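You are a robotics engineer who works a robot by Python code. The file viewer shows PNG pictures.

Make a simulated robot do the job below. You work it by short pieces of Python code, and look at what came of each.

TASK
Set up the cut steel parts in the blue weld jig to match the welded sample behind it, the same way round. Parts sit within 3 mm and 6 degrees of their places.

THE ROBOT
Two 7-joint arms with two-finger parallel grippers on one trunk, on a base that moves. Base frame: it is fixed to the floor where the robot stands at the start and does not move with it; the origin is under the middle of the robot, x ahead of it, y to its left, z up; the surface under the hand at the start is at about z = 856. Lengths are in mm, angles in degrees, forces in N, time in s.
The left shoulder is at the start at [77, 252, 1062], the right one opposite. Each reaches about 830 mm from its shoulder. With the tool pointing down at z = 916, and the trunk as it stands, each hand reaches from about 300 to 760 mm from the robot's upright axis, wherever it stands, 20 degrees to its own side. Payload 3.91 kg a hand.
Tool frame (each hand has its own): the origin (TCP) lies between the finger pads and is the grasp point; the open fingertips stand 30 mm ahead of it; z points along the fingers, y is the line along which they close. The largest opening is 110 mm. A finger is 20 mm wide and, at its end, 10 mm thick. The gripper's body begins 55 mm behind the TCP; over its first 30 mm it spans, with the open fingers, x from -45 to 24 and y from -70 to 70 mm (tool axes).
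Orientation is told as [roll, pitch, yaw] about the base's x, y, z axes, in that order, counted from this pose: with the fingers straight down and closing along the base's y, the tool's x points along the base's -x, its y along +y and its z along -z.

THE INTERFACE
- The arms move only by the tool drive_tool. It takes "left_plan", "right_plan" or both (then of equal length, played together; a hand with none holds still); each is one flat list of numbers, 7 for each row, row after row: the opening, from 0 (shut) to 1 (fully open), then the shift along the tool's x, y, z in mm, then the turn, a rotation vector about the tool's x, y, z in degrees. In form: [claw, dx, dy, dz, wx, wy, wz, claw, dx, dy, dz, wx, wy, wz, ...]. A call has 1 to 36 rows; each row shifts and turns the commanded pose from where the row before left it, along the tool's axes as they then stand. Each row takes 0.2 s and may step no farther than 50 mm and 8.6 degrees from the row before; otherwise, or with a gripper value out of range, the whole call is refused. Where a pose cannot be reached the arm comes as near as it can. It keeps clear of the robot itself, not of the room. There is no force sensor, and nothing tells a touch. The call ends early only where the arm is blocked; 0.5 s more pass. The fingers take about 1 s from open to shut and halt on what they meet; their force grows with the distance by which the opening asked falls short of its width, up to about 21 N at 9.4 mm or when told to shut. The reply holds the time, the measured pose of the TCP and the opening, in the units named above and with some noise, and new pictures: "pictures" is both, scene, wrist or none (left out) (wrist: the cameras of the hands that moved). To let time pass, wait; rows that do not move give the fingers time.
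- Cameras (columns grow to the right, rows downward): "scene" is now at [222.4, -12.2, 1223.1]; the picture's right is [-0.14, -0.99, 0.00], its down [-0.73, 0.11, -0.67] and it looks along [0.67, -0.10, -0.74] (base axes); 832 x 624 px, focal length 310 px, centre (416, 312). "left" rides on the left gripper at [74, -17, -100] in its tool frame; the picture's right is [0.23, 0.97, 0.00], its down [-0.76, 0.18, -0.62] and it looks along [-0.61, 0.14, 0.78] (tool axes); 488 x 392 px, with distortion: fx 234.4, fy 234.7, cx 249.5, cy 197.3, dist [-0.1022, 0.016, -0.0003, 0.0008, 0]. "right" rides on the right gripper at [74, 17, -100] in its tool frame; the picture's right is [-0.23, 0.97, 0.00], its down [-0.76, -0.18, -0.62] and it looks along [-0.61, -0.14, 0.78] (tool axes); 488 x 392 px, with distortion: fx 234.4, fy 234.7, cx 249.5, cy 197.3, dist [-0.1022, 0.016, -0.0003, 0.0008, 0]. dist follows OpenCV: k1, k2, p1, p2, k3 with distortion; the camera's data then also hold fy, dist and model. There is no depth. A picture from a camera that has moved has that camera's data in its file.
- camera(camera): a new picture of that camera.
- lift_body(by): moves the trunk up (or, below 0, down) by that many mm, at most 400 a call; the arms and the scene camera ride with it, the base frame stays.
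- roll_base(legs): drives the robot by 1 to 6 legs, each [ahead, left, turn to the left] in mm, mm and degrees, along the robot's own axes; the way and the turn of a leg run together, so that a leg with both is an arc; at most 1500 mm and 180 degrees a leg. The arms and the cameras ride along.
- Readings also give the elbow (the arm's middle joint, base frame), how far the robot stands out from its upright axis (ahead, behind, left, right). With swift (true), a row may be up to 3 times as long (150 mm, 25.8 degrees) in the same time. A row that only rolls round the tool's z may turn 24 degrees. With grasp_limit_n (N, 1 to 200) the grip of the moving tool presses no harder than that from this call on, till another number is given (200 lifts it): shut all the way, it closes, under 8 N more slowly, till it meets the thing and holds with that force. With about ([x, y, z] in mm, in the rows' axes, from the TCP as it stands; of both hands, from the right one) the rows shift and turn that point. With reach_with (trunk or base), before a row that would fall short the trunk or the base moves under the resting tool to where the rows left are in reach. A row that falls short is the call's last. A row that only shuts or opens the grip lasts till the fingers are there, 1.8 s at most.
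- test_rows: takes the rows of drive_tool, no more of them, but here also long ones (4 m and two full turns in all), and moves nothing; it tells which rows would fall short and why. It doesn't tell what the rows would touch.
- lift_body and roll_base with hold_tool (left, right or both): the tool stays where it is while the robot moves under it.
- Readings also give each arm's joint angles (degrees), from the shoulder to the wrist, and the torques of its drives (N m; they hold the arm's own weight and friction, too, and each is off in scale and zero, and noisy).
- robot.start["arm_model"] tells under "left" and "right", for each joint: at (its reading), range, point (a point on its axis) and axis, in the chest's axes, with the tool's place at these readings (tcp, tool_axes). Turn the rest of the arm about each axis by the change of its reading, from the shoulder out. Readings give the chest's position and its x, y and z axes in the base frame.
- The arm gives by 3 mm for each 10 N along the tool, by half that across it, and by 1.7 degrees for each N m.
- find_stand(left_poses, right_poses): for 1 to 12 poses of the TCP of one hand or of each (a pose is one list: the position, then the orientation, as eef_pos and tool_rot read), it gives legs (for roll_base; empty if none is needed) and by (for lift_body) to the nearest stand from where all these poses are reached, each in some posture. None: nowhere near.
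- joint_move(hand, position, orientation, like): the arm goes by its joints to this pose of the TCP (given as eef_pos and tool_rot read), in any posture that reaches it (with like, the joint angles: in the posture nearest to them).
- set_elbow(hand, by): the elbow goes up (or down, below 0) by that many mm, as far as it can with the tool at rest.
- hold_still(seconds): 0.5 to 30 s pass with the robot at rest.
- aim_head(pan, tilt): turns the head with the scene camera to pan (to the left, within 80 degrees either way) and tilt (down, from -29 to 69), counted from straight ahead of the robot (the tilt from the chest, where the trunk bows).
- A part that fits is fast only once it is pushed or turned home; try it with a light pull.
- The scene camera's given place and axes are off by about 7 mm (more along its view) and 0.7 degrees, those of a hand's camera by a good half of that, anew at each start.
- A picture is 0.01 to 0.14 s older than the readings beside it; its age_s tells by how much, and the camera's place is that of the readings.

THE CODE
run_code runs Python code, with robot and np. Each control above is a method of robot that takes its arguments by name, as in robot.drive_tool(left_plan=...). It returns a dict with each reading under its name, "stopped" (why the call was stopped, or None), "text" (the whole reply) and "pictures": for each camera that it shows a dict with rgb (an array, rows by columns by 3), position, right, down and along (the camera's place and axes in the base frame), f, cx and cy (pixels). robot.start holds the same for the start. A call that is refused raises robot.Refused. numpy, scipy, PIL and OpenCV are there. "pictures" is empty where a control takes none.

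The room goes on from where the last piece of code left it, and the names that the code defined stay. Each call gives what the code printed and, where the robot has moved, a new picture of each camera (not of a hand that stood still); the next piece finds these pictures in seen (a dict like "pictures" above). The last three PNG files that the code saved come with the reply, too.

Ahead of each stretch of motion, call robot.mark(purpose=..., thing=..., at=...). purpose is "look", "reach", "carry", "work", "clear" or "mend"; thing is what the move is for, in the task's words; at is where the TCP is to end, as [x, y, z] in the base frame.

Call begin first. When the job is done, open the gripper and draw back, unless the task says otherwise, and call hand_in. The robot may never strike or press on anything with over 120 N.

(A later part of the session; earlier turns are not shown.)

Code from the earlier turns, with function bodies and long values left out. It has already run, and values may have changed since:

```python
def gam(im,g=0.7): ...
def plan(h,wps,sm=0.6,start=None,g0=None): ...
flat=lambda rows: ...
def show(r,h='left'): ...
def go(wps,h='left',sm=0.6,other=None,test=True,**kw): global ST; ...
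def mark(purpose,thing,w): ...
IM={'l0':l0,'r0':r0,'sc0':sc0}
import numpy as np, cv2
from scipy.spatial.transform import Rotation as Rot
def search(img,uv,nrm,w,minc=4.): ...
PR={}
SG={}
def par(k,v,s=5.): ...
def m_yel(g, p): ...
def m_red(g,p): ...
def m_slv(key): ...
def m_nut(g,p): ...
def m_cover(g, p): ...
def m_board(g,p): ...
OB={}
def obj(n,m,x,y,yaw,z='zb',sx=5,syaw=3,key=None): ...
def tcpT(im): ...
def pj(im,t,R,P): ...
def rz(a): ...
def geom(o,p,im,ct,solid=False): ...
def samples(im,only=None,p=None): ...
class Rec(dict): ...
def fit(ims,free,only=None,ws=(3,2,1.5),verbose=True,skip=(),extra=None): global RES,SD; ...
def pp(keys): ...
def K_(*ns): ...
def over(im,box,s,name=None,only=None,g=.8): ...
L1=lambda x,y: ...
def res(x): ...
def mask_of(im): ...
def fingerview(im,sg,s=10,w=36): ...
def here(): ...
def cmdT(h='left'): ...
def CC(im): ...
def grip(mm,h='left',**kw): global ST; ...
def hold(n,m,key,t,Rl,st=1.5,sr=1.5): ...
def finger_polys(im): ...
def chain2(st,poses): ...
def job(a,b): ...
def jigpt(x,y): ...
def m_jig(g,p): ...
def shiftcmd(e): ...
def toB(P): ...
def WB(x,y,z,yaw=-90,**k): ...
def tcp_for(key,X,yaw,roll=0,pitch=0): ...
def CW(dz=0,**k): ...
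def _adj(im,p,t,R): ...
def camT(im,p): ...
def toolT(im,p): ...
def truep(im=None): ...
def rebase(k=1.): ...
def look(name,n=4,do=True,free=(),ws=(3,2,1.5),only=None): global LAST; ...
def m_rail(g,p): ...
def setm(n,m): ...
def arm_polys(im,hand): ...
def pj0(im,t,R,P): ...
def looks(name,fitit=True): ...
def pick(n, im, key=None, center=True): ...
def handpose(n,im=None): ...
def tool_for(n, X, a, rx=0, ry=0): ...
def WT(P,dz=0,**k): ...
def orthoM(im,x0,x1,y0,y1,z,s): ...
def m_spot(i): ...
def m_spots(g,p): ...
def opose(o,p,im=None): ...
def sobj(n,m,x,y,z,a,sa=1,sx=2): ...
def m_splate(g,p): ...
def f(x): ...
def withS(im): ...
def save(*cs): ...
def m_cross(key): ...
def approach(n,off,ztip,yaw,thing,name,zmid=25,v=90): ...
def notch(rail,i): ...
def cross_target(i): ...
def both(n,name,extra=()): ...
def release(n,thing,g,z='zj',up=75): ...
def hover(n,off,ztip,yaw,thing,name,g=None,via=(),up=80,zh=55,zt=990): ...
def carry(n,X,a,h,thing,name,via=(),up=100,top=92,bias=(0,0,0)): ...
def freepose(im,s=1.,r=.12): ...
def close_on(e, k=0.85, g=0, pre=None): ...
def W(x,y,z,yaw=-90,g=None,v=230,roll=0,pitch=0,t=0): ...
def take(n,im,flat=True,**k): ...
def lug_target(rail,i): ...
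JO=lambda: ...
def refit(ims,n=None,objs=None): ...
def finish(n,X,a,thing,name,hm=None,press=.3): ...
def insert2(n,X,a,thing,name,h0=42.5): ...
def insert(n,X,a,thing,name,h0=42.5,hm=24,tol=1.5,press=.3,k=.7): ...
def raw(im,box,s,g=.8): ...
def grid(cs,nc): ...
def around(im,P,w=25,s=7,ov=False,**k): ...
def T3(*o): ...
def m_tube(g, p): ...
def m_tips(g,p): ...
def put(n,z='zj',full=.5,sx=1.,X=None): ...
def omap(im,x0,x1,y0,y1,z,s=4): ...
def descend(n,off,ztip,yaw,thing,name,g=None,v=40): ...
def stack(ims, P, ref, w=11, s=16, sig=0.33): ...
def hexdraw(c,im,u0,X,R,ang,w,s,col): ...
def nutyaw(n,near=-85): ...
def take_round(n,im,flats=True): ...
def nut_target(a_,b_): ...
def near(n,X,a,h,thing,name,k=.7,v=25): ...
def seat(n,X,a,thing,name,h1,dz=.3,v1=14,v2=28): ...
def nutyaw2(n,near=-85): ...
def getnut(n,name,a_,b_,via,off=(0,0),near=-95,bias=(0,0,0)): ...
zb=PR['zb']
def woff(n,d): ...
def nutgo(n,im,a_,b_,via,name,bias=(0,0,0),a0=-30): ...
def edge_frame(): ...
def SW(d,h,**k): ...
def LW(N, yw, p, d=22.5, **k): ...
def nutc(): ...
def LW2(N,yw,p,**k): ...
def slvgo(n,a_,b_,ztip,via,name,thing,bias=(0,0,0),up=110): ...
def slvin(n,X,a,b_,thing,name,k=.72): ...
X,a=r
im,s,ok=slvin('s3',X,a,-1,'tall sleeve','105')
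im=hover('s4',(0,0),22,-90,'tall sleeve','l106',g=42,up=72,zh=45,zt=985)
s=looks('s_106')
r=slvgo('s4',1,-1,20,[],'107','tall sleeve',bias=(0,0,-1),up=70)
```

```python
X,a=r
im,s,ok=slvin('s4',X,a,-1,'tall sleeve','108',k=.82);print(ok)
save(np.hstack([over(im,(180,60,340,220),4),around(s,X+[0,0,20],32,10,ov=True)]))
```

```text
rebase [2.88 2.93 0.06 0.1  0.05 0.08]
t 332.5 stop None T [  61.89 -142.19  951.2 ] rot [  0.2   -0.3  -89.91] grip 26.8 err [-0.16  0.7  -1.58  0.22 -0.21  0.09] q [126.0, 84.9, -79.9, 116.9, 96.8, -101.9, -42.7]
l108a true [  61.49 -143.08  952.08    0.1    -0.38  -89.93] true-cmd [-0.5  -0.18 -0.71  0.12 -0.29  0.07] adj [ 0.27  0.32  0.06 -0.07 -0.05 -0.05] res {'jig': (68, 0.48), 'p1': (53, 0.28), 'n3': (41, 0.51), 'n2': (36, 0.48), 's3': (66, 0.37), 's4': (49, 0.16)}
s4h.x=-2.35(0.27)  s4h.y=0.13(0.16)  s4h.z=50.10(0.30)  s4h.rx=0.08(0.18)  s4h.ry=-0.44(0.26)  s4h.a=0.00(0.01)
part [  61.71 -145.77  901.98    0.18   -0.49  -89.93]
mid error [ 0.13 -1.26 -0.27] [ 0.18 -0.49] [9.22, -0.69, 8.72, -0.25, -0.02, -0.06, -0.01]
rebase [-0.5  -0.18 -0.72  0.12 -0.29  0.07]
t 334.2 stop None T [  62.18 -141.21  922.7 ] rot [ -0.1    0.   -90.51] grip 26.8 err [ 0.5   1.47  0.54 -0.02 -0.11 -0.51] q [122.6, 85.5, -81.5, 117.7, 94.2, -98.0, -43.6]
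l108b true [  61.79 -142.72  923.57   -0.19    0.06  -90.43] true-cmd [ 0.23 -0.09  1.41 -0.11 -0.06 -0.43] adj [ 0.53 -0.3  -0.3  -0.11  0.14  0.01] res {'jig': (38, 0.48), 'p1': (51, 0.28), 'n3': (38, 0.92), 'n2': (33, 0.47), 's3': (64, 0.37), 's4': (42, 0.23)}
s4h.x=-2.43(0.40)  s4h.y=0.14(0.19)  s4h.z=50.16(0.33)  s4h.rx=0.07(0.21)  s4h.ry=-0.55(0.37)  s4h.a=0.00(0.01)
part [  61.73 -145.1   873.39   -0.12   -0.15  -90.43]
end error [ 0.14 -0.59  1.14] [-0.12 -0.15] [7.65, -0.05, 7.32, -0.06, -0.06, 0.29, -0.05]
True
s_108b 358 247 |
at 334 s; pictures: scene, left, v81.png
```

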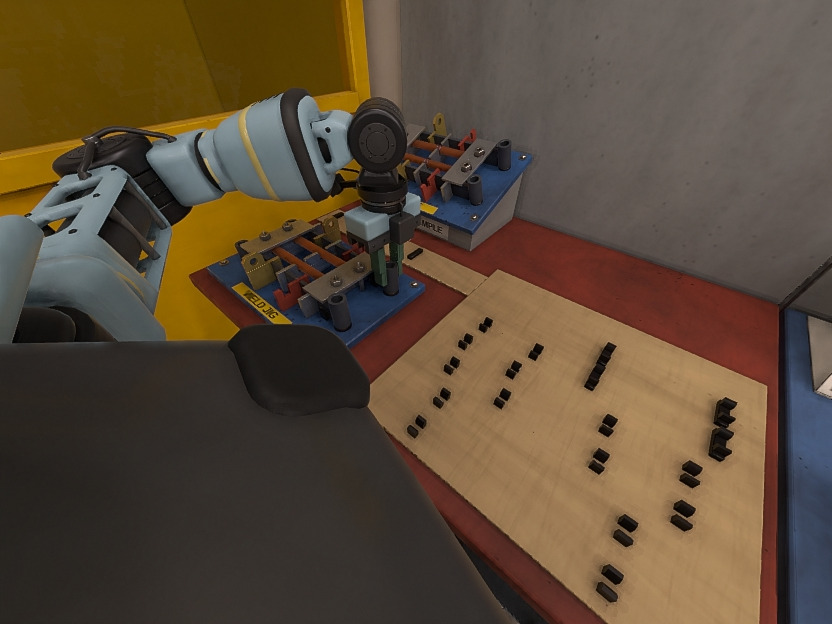

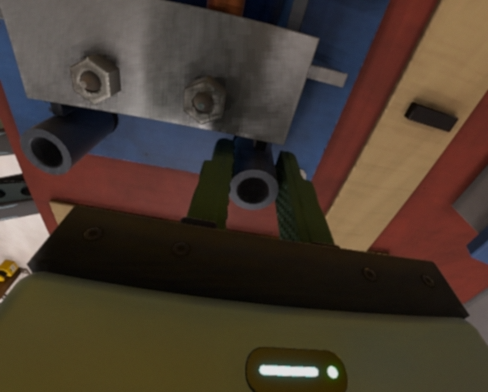

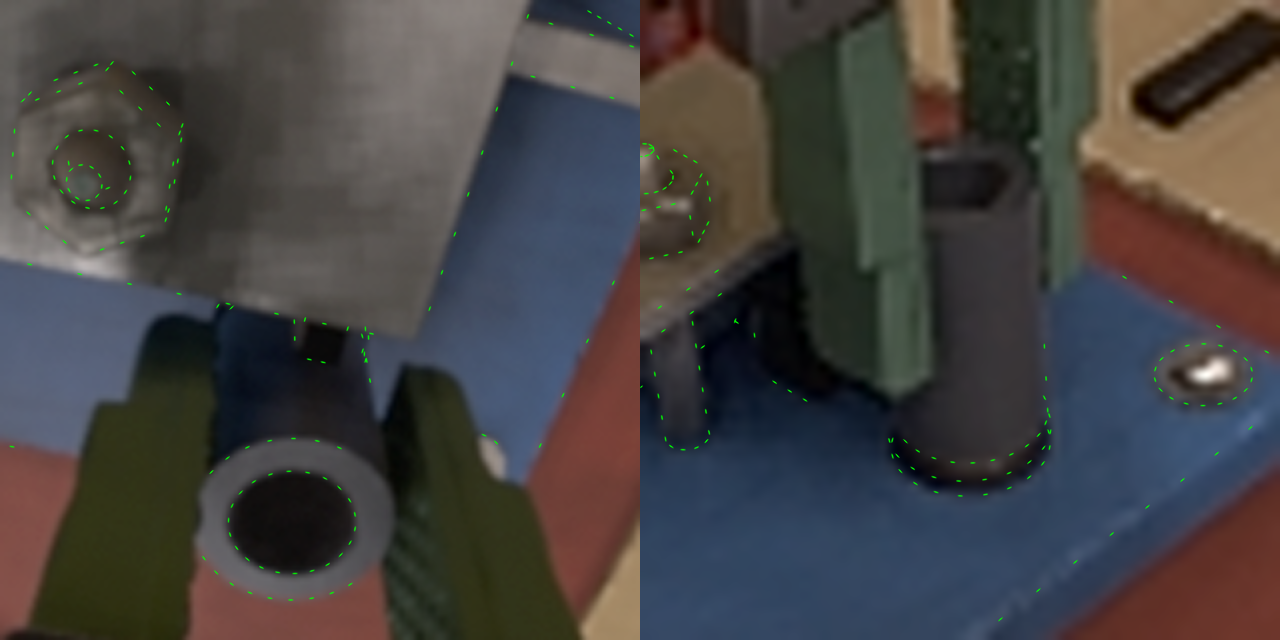

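```python
release('s4','tall sleeve',44,up=90)
best=None
for z_ in(1090,1060,1040,1020):
    wps=[CW(80,v=140),W(15,70,z_,-90,v=200)]
    rows,end=plan('left',wps,.6);t_=robot.test_rows(left_plan=flat(rows))['text'];print(z_,t_[:150])
    if 'every row' in t_: best=wps;break
mark('clear','weld jig',best[-1]);go(best)
im=look('l109');s=looks('s_109')
save(over(im,(0,0,488,260),3),over(s,(185,195,440,355),6))
```

```text
t 334.8 stop None T [  62.38 -141.23  921.  ] rot [ -0.1    0.   -90.51] grip 43.9 err [ 0.7   1.47 -1.16 -0.02 -0.11 -0.51] q [122.5, 85.5, -81.6, 117.8, 94.1, -97.9, -43.6]
1090 left hand would fall short: row 7, 8, 9, 10, 11, 12 (row 7: joint 1, 6 at its end (1 is at the shoulder); short by 26.0 mm and 0.0 degrees; another po
1060 every row is in reach
t 340.0 stop None T [  16.53   68.86 1059.6 ] rot [ -0.1   -0.1  -90.51] grip 43.9 err [ 1.62 -1.01 -0.4  -0.1  -0.1  -0.51] q [69.9, 115.6, -28.5, 92.5, 110.8, -100.6, -85.8]
l109 true [  16.48   68.78 1059.59    0.08    0.03  -90.44] true-cmd [ 1.48 -1.22 -0.41  0.08  0.03 -0.44] adj [-0.28  1.92  0.2  -0.03 -0.21 -0.03] res {'jig': (135, 0.19), 's1': (37, 0.31), 'spots': (28, 0.24), 'railA': (85, 0.3), 'railB': (58, 0.3), 'xA': (29, 0.74), 'xS': (86, 0.33), 'y1': (86, 0.32), 'y2': (92, 0.34), 'r1': (35, 0.31), 'r2': (48, 0.27), 'p1': (34, 0.77), 'p2': (78, 0.17), 'n4': (52, 0.35), 'n1': (45, 0.59), 's2': (68, 0.34)}
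at 340 s; pictures: scene, left, v82.png
```

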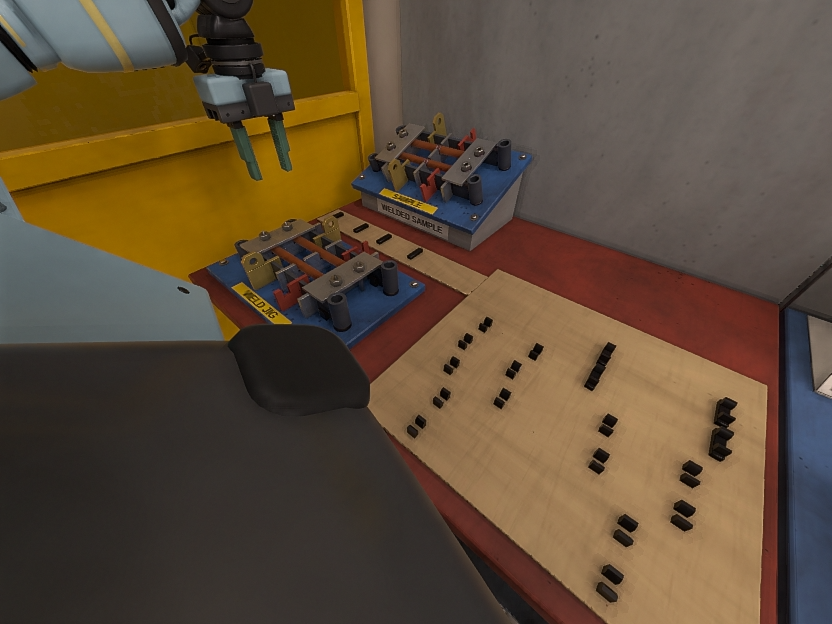

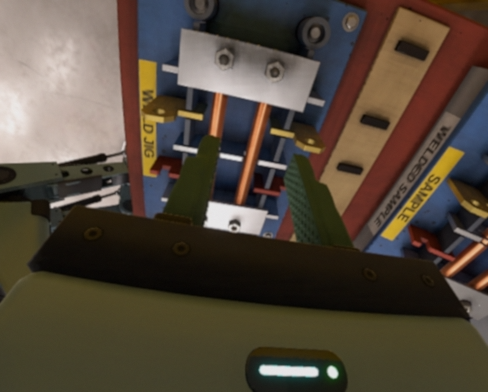

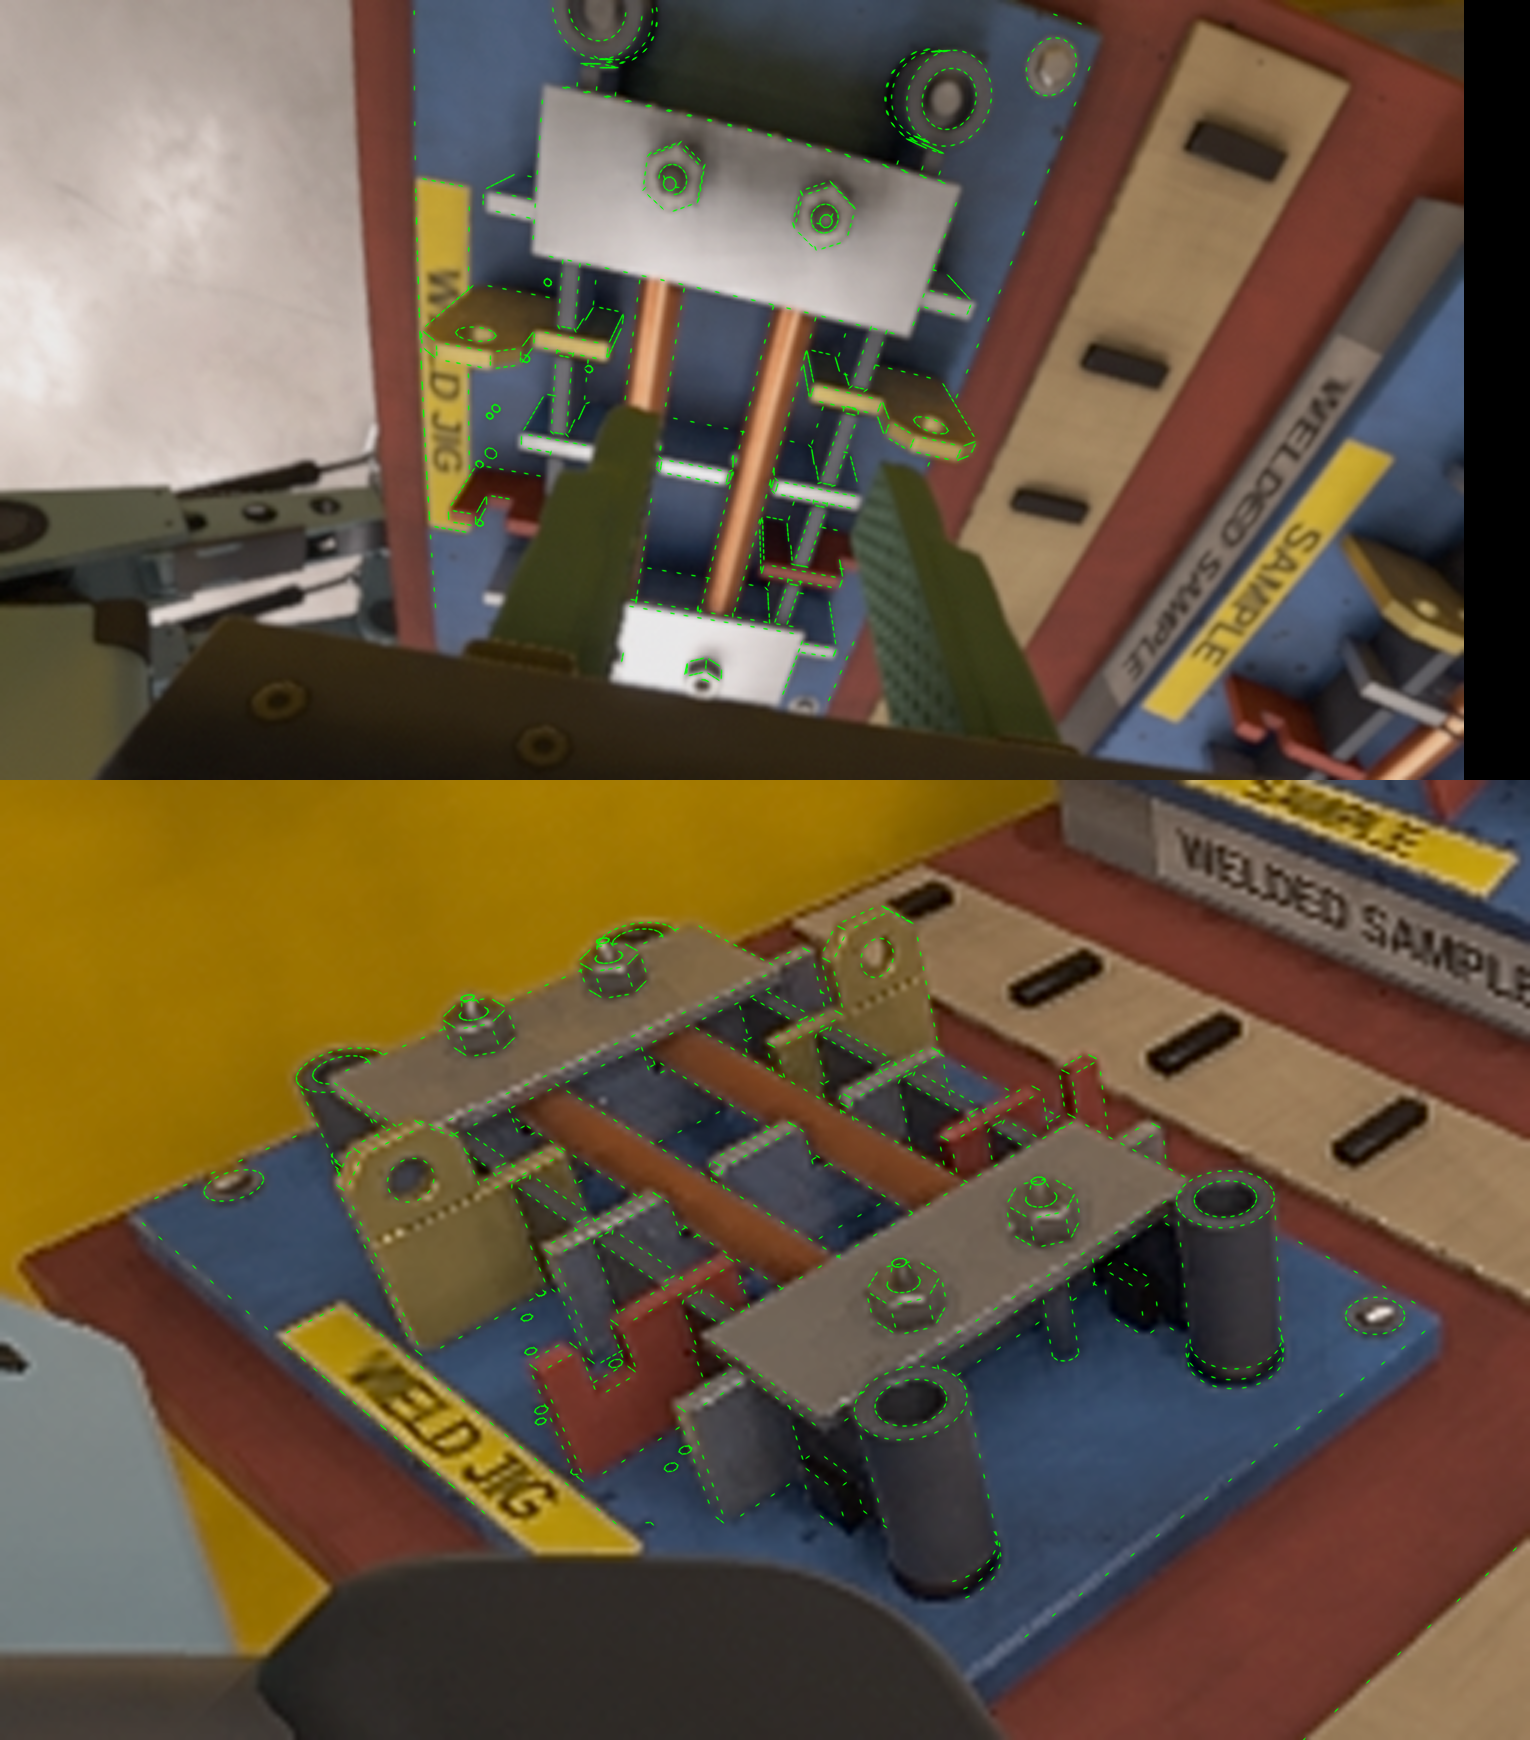

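```python
parts=[k for k,o in OB.items() if o['kind']=='table' and o['key'].endswith('j')];print(parts)
print([ (k,o['kind'],o['key']) for k,o in OB.items() if k not in parts])
keys=[OB[k]['key'] for k in parts]
for kk in keys:
    for c in('x','y','z','a','rx','ry'):
        if kk+'.'+c in PR and SG[kk+'.'+c]>.05: SG[kk+'.'+c]=max(SG[kk+'.'+c],1.5)
fit([im,s],set(K_(*keys,'l109','s_109')),ws=(2,1.5,1.2),verbose=False)
J=np.array([PR['jig.x'],PR['jig.y']]);ja=np.radians(PR['jig.a']);Rj=np.array([[np.cos(ja),np.sin(ja)],[-np.sin(ja),np.cos(ja)]])
for k in parts:
    t,R=opose(OB[k],PR);e=Rot.from_matrix(R).as_euler('xyz',degrees=True);print(f"{k:6s}",np.round(Rj@(t[:2]-J),1),round(t[2]-PR['zj'],1),np.round(e-[0,0,PR['jig.a']],1))
print('sample')
for k in sorted(PR):
    if k[0]=='S' or k.startswith('z'): print(k,round(PR[k],1),end='; ')
ss=[robot.camera(camera='scene')['pictures']['scene']['rgb'].astype(float) for i in range(6)];m=gam(np.mean(ss,0).astype(np.uint8),.75)
save(np.vstack([cv2.resize(m[105:240,345:545],None,fx=7,fy=7,interpolation=cv2.INTER_CUBIC),cv2.resize(m[210:345,215:415],None,fx=7,fy=7,interpolation=cv2.INTER_CUBIC)]))
```

```text
['s1', 'railA', 'railB', 'xA', 'xS', 'xB', 'y1', 'y2', 'r1', 'r2', 't2', 't1', 'p1', 'p2', 'n4', 'n1', 'n3', 'n2', 's2', 's3', 's4']
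[('jig', 'table', 'jig'), ('board', 'table', 'board'), ('spots', 'table', 'jig'), ('tips', 'table', 'jig')]
s1     [-55.1 144.9] 6.2 [ 0.   0.  -0.1]
railA  [55.1  0.1] 0.3 [-0.1 -0.1 -0. ]
railB  [-54.5  -1.2] 0.5 [-0.4  0.1 -0. ]
xA     [ 1.  85.1] -0.1 [-0.3 -0.5 90.3]
xS     [ 0.9 -0.7] 0.1 [-0.2  0.4 90.7]
xB     [  0.9 -85.3] 0.2 [-0.1  0.1 90.5]
y1     [54.7 42.9] 0.1 [-0.  -0.1 90.2]
y2     [-54.6  41.2] 0.1 [  0.1  -0.1 -89.9]
r1     [-54.1 -42.5] -0.1 [  0.   -0.3 -89.4]
r2     [ 54.9 -42.1] -0.1 [-0.1  0.2 90.4]
t2     [25.5  0.5] 31.6 [-0.1 -0.  -0.1]
t1     [-22.6  -0.2] 31.7 [ 0.3 -0.   0.8]
p1     [   0.4 -103.7] 39.7 [ 0.1 -0.7 90.3]
p2     [ -0.6 105.5] 40.2 [ -0.1  -0.1 -89.9]
n4     [ 24.4 104.4] 45.2 [ -0.2  -0.2 -90.3]
n1     [-23.1 105. ] 45.2 [  0.1  -0.1 -89.7]
n3     [  24.3 -105.4] 45.0 [  0.5   0.  -89.9]
n2     [ -24.6 -105.6] 45.4 [ -0.    0.5 -89.2]
s2     [ 55.8 144.8] 6.6 [  0.8   0.  -89.9]
s3     [ -54.7 -145.1] 6.6 [ -0.3  -0.1 -90.1]
s4     [  54.5 -145.4] 6.8 [ -0.2   0.1 -90.5]
sample
S.a 0.0; S.rx 0.1; S.ry -21.8; S.x 374.4; S.y 0.0; S.z 960.1; ShB.a 89.9; ShB.x 54.6; ShB.y -41.8; ShB.z 0.4; ShF.a -89.8; ShF.x -55.2; ShF.y -41.9; ShF.z 0.2; SnBL.a -14.6; SnBL.x 22.9; SnBL.y 104.8; SnBL.z 45.2; SnBR.a -14.3; SnBR.x 24.3; SnBR.y -105.0; SnBR.z 44.8; SnFL.a 19.1; SnFL.x -23.7; SnFL.y 105.3; SnFL.z 44.2; SnFR.a -8.1; SnFR.x -23.5; SnFR.y -105.0; SnFR.z 44.5; SpL.a -89.9; SpL.x -0.5; SpL.y 104.8; SpL.z 40.9; SpR.a 90.2; SpR.x -0.7; SpR.y -104.7; SpR.z 41.4; Splate.a -0.0; Splate.x 0.0; Splate.y -0.0; Splate.z -0.0; SrB.a 0.3; SrB.x 53.7; SrB.y -0.3; SrB.z 1.4; SrF.a 0.3; SrF.x -56.0; SrF.y 1.2; SrF.z 1.4; SsBL.a -0.0; SsBL.x 54.8; SsBL.y 144.8; SsBL.z 6.4; SsBR.a 0.0; SsBR.x 54.9; SsBR.y -144.1; SsBR.z 6.7; SsFL.a 0.0; SsFL.x -54.7; SsFL.y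 145.2; SsFL.z 5.4; SsFR.a 0.0; SsFR.x -55.0; SsFR.y -144.3; SsFR.z 6.5; StB.a 0.7; StB.x 24.0; StB.y -0.0; StB.z 25.3; StF.a 0.2; StF.x -23.9; StF.y 0.0; StF.z 25.3; SxL.a 90.2; SxL.x -0.3; SxL.y 85.5; SxL.z 0.3; SxM.a 90.3; SxM.x -1.0; SxM.y 0.4; SxM.z 0.6; SxR.a 90.1; SxR.x 0.0; SxR.y -84.0; SxR.z 0.4; SyB.a 89.9; SyB.x 54.4; SyB.y 42.9; SyB.z 0.5; SyF.a -89.7; SyF.x -55.3; SyF.y 42.9; SyF.z 0.1; zb 856.5; zj 866.3;
at 340 s; pictures: v83.png
```

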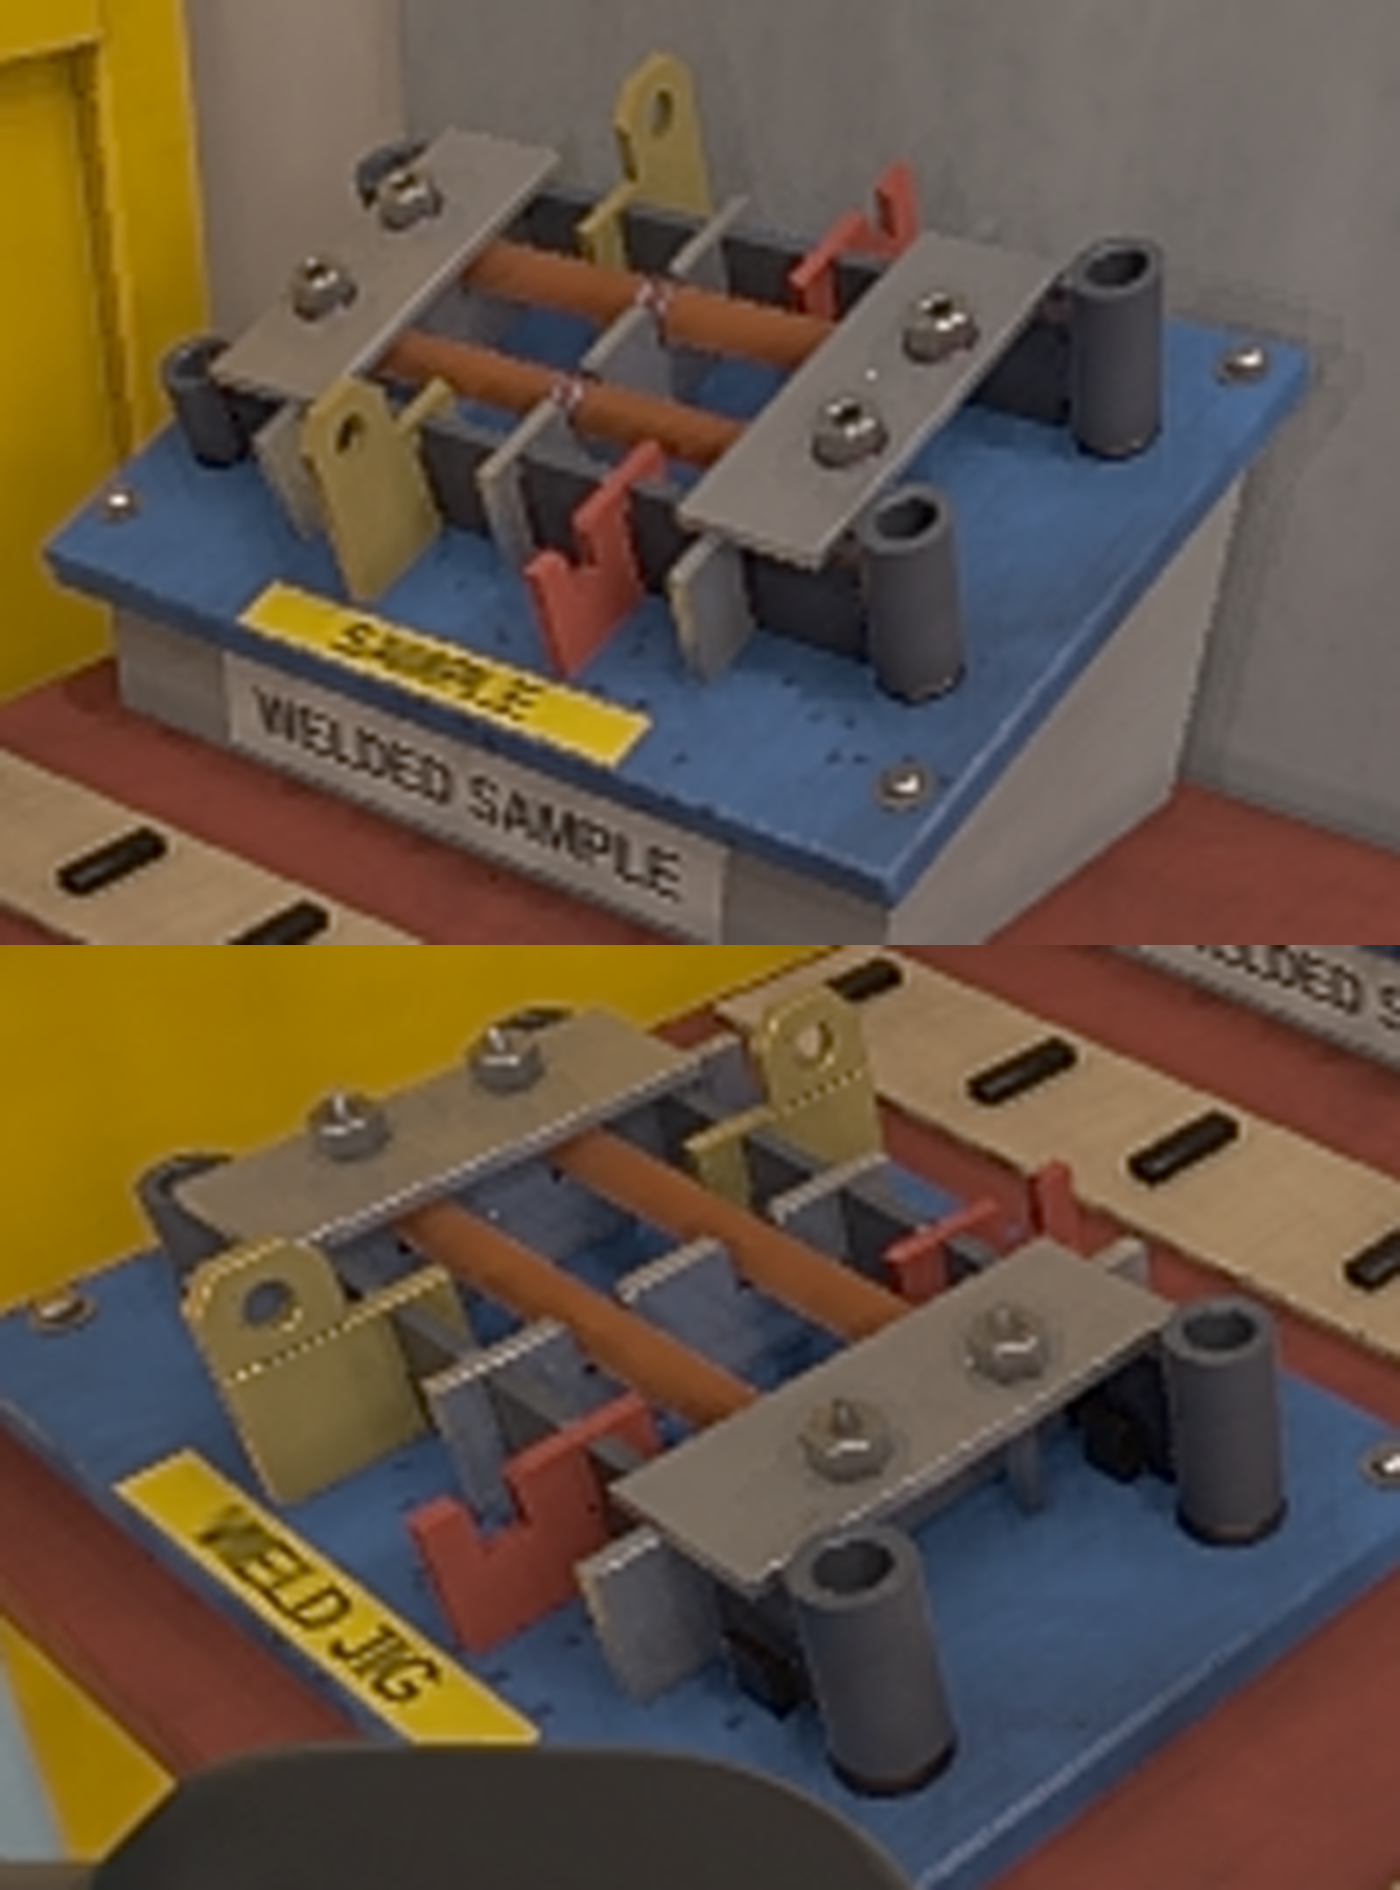

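```python
print({k:round(v,2) for k,v in PR.items() if k[0]=='t' and '.' not in k})
RS=Rot.from_euler('xyz',[PR['S.rx'],PR['S.ry'],PR['S.a']],degrees=True).as_matrix();tS=np.array([PR['S.x'],PR['S.y'],PR['S.z']])
def patch(im_,c,R_,w=16,sc=7):
    ct,cR=camT(im_,PR);g=np.arange(-w,w,1/sc);xx,yy=np.meshgrid(-g,-g,indexing='ij')
    Pp=c+np.stack([xx.ravel(),yy.ravel(),0*xx.ravel()],1)@R_.T;uv=pj(im_,ct,cR,Pp).astype(np.float32).reshape(len(g),len(g),2)
    return cv2.remap(im_['rgb'].astype(np.uint8),uv[...,0],uv[...,1],cv2.INTER_CUBIC)
rows_=[]
for nx,ny in((-24,105),(24,105),(-24,-105),(24,-105)):
    c=tS+RS@[nx,ny,54.7];cand=[]
    for k,im_ in IM.items():
        try: ct,cR=camT(im_,PR)
        except Exception: continue
        d=c-ct;zc=(cR.T@d)[2] if True else 0
        uv=pj(im_,ct,cR,c[None])[0];H_,W_=im_['rgb'].shape[:2];hand=W_<600
        if 8<uv[0]<W_-8 and 8<uv[1]<(205+.12*uv[0] if hand else H_-8) and abs(zc)>.45*np.linalg.norm(d):
            cosv=abs(d@RS[:,2])/np.linalg.norm(d);cand.append((np.linalg.norm(d)/(234 if hand else 310)/np.sqrt(cosv),k))
    cand.sort();print([(k,round(v,2)) for v,k in cand[:6]])
    rows_.append(np.hstack([patch(IM[k],c,RS) for v,k in cand[:6]]))
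rows_.append(np.hstack([patch(im,np.r_[jigpt(a_*24,b_*105),PR['zj']+54.7],np.eye(3)) for a_,b_ in((-1,1),(1,1))]+[patch(IM['l108a'],np.r_[jigpt(a_*24,b_*105),PR['zj']+54.7],np.eye(3)) for a_,b_ in((-1,-1),(1,-1))]+[patch(s,np.r_[jigpt(a_*24,b_*105),PR['zj']+54.7],np.eye(3)) for a_,b_ in((-1,-1),(1,-1))]))
save(np.vstack(rows_))
```

```text
{'th': np.float64(5.95), 'tR': 8, 'tL': np.float64(99.26)}
[('sc0', np.float64(2.97)), ('sc1', np.float64(2.97)), ('s_40', np.float64(3.72)), ('s_41a', np.float64(3.72)), ('s_41b', np.float64(3.72)), ('s_100', np.float64(3.72))]
[('sc0', np.float64(3.18)), ('sc1', np.float64(3.18)), ('s_40', np.float64(3.9)), ('s_41a', np.float64(3.9)), ('s_41b', np.float64(3.9)), ('s_100', np.float64(3.91))]
[('sc0', np.float64(2.56)), ('sc1', np.float64(2.57)), ('sc5', np.float64(2.91)), ('sc3', np.float64(2.91)), ('s_40', np.float64(2.91)), ('s_41a', np.float64(2.91))]
[('sc0', np.float64(2.78)), ('sc1', np.float64(2.79)), ('s_40', np.float64(3.11)), ('s_41a', np.float64(3.11)), ('sc5', np.float64(3.11)), ('s_41b', np.float64(3.11))]
at 340 s; pictures: v84.png
```

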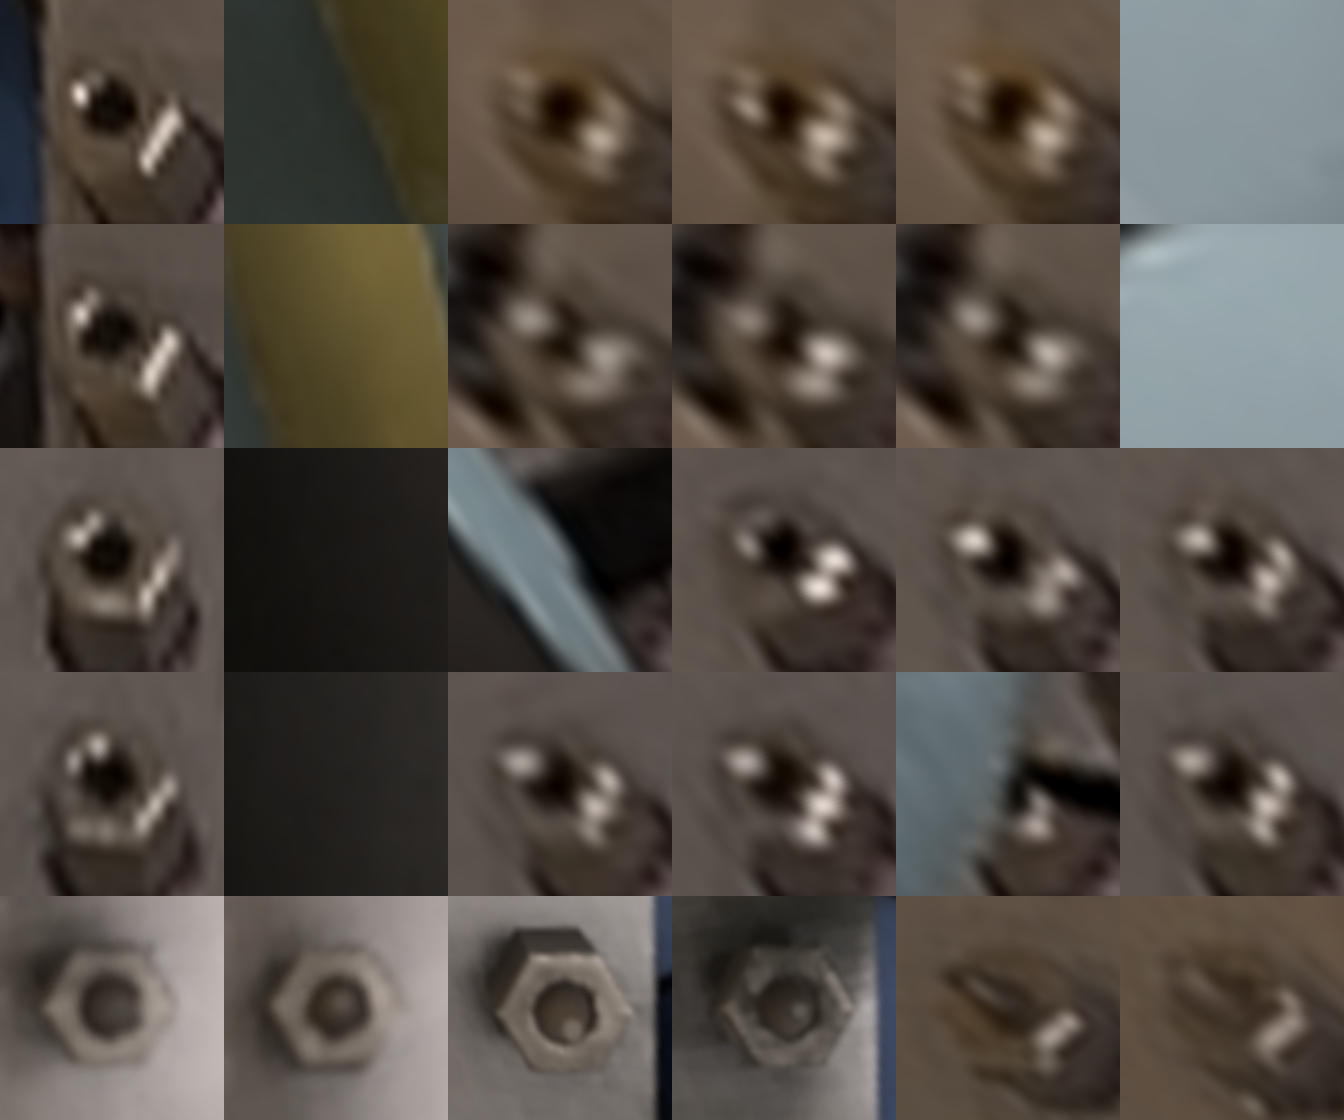

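Request:
hand_in()

```text
Handed in.
```

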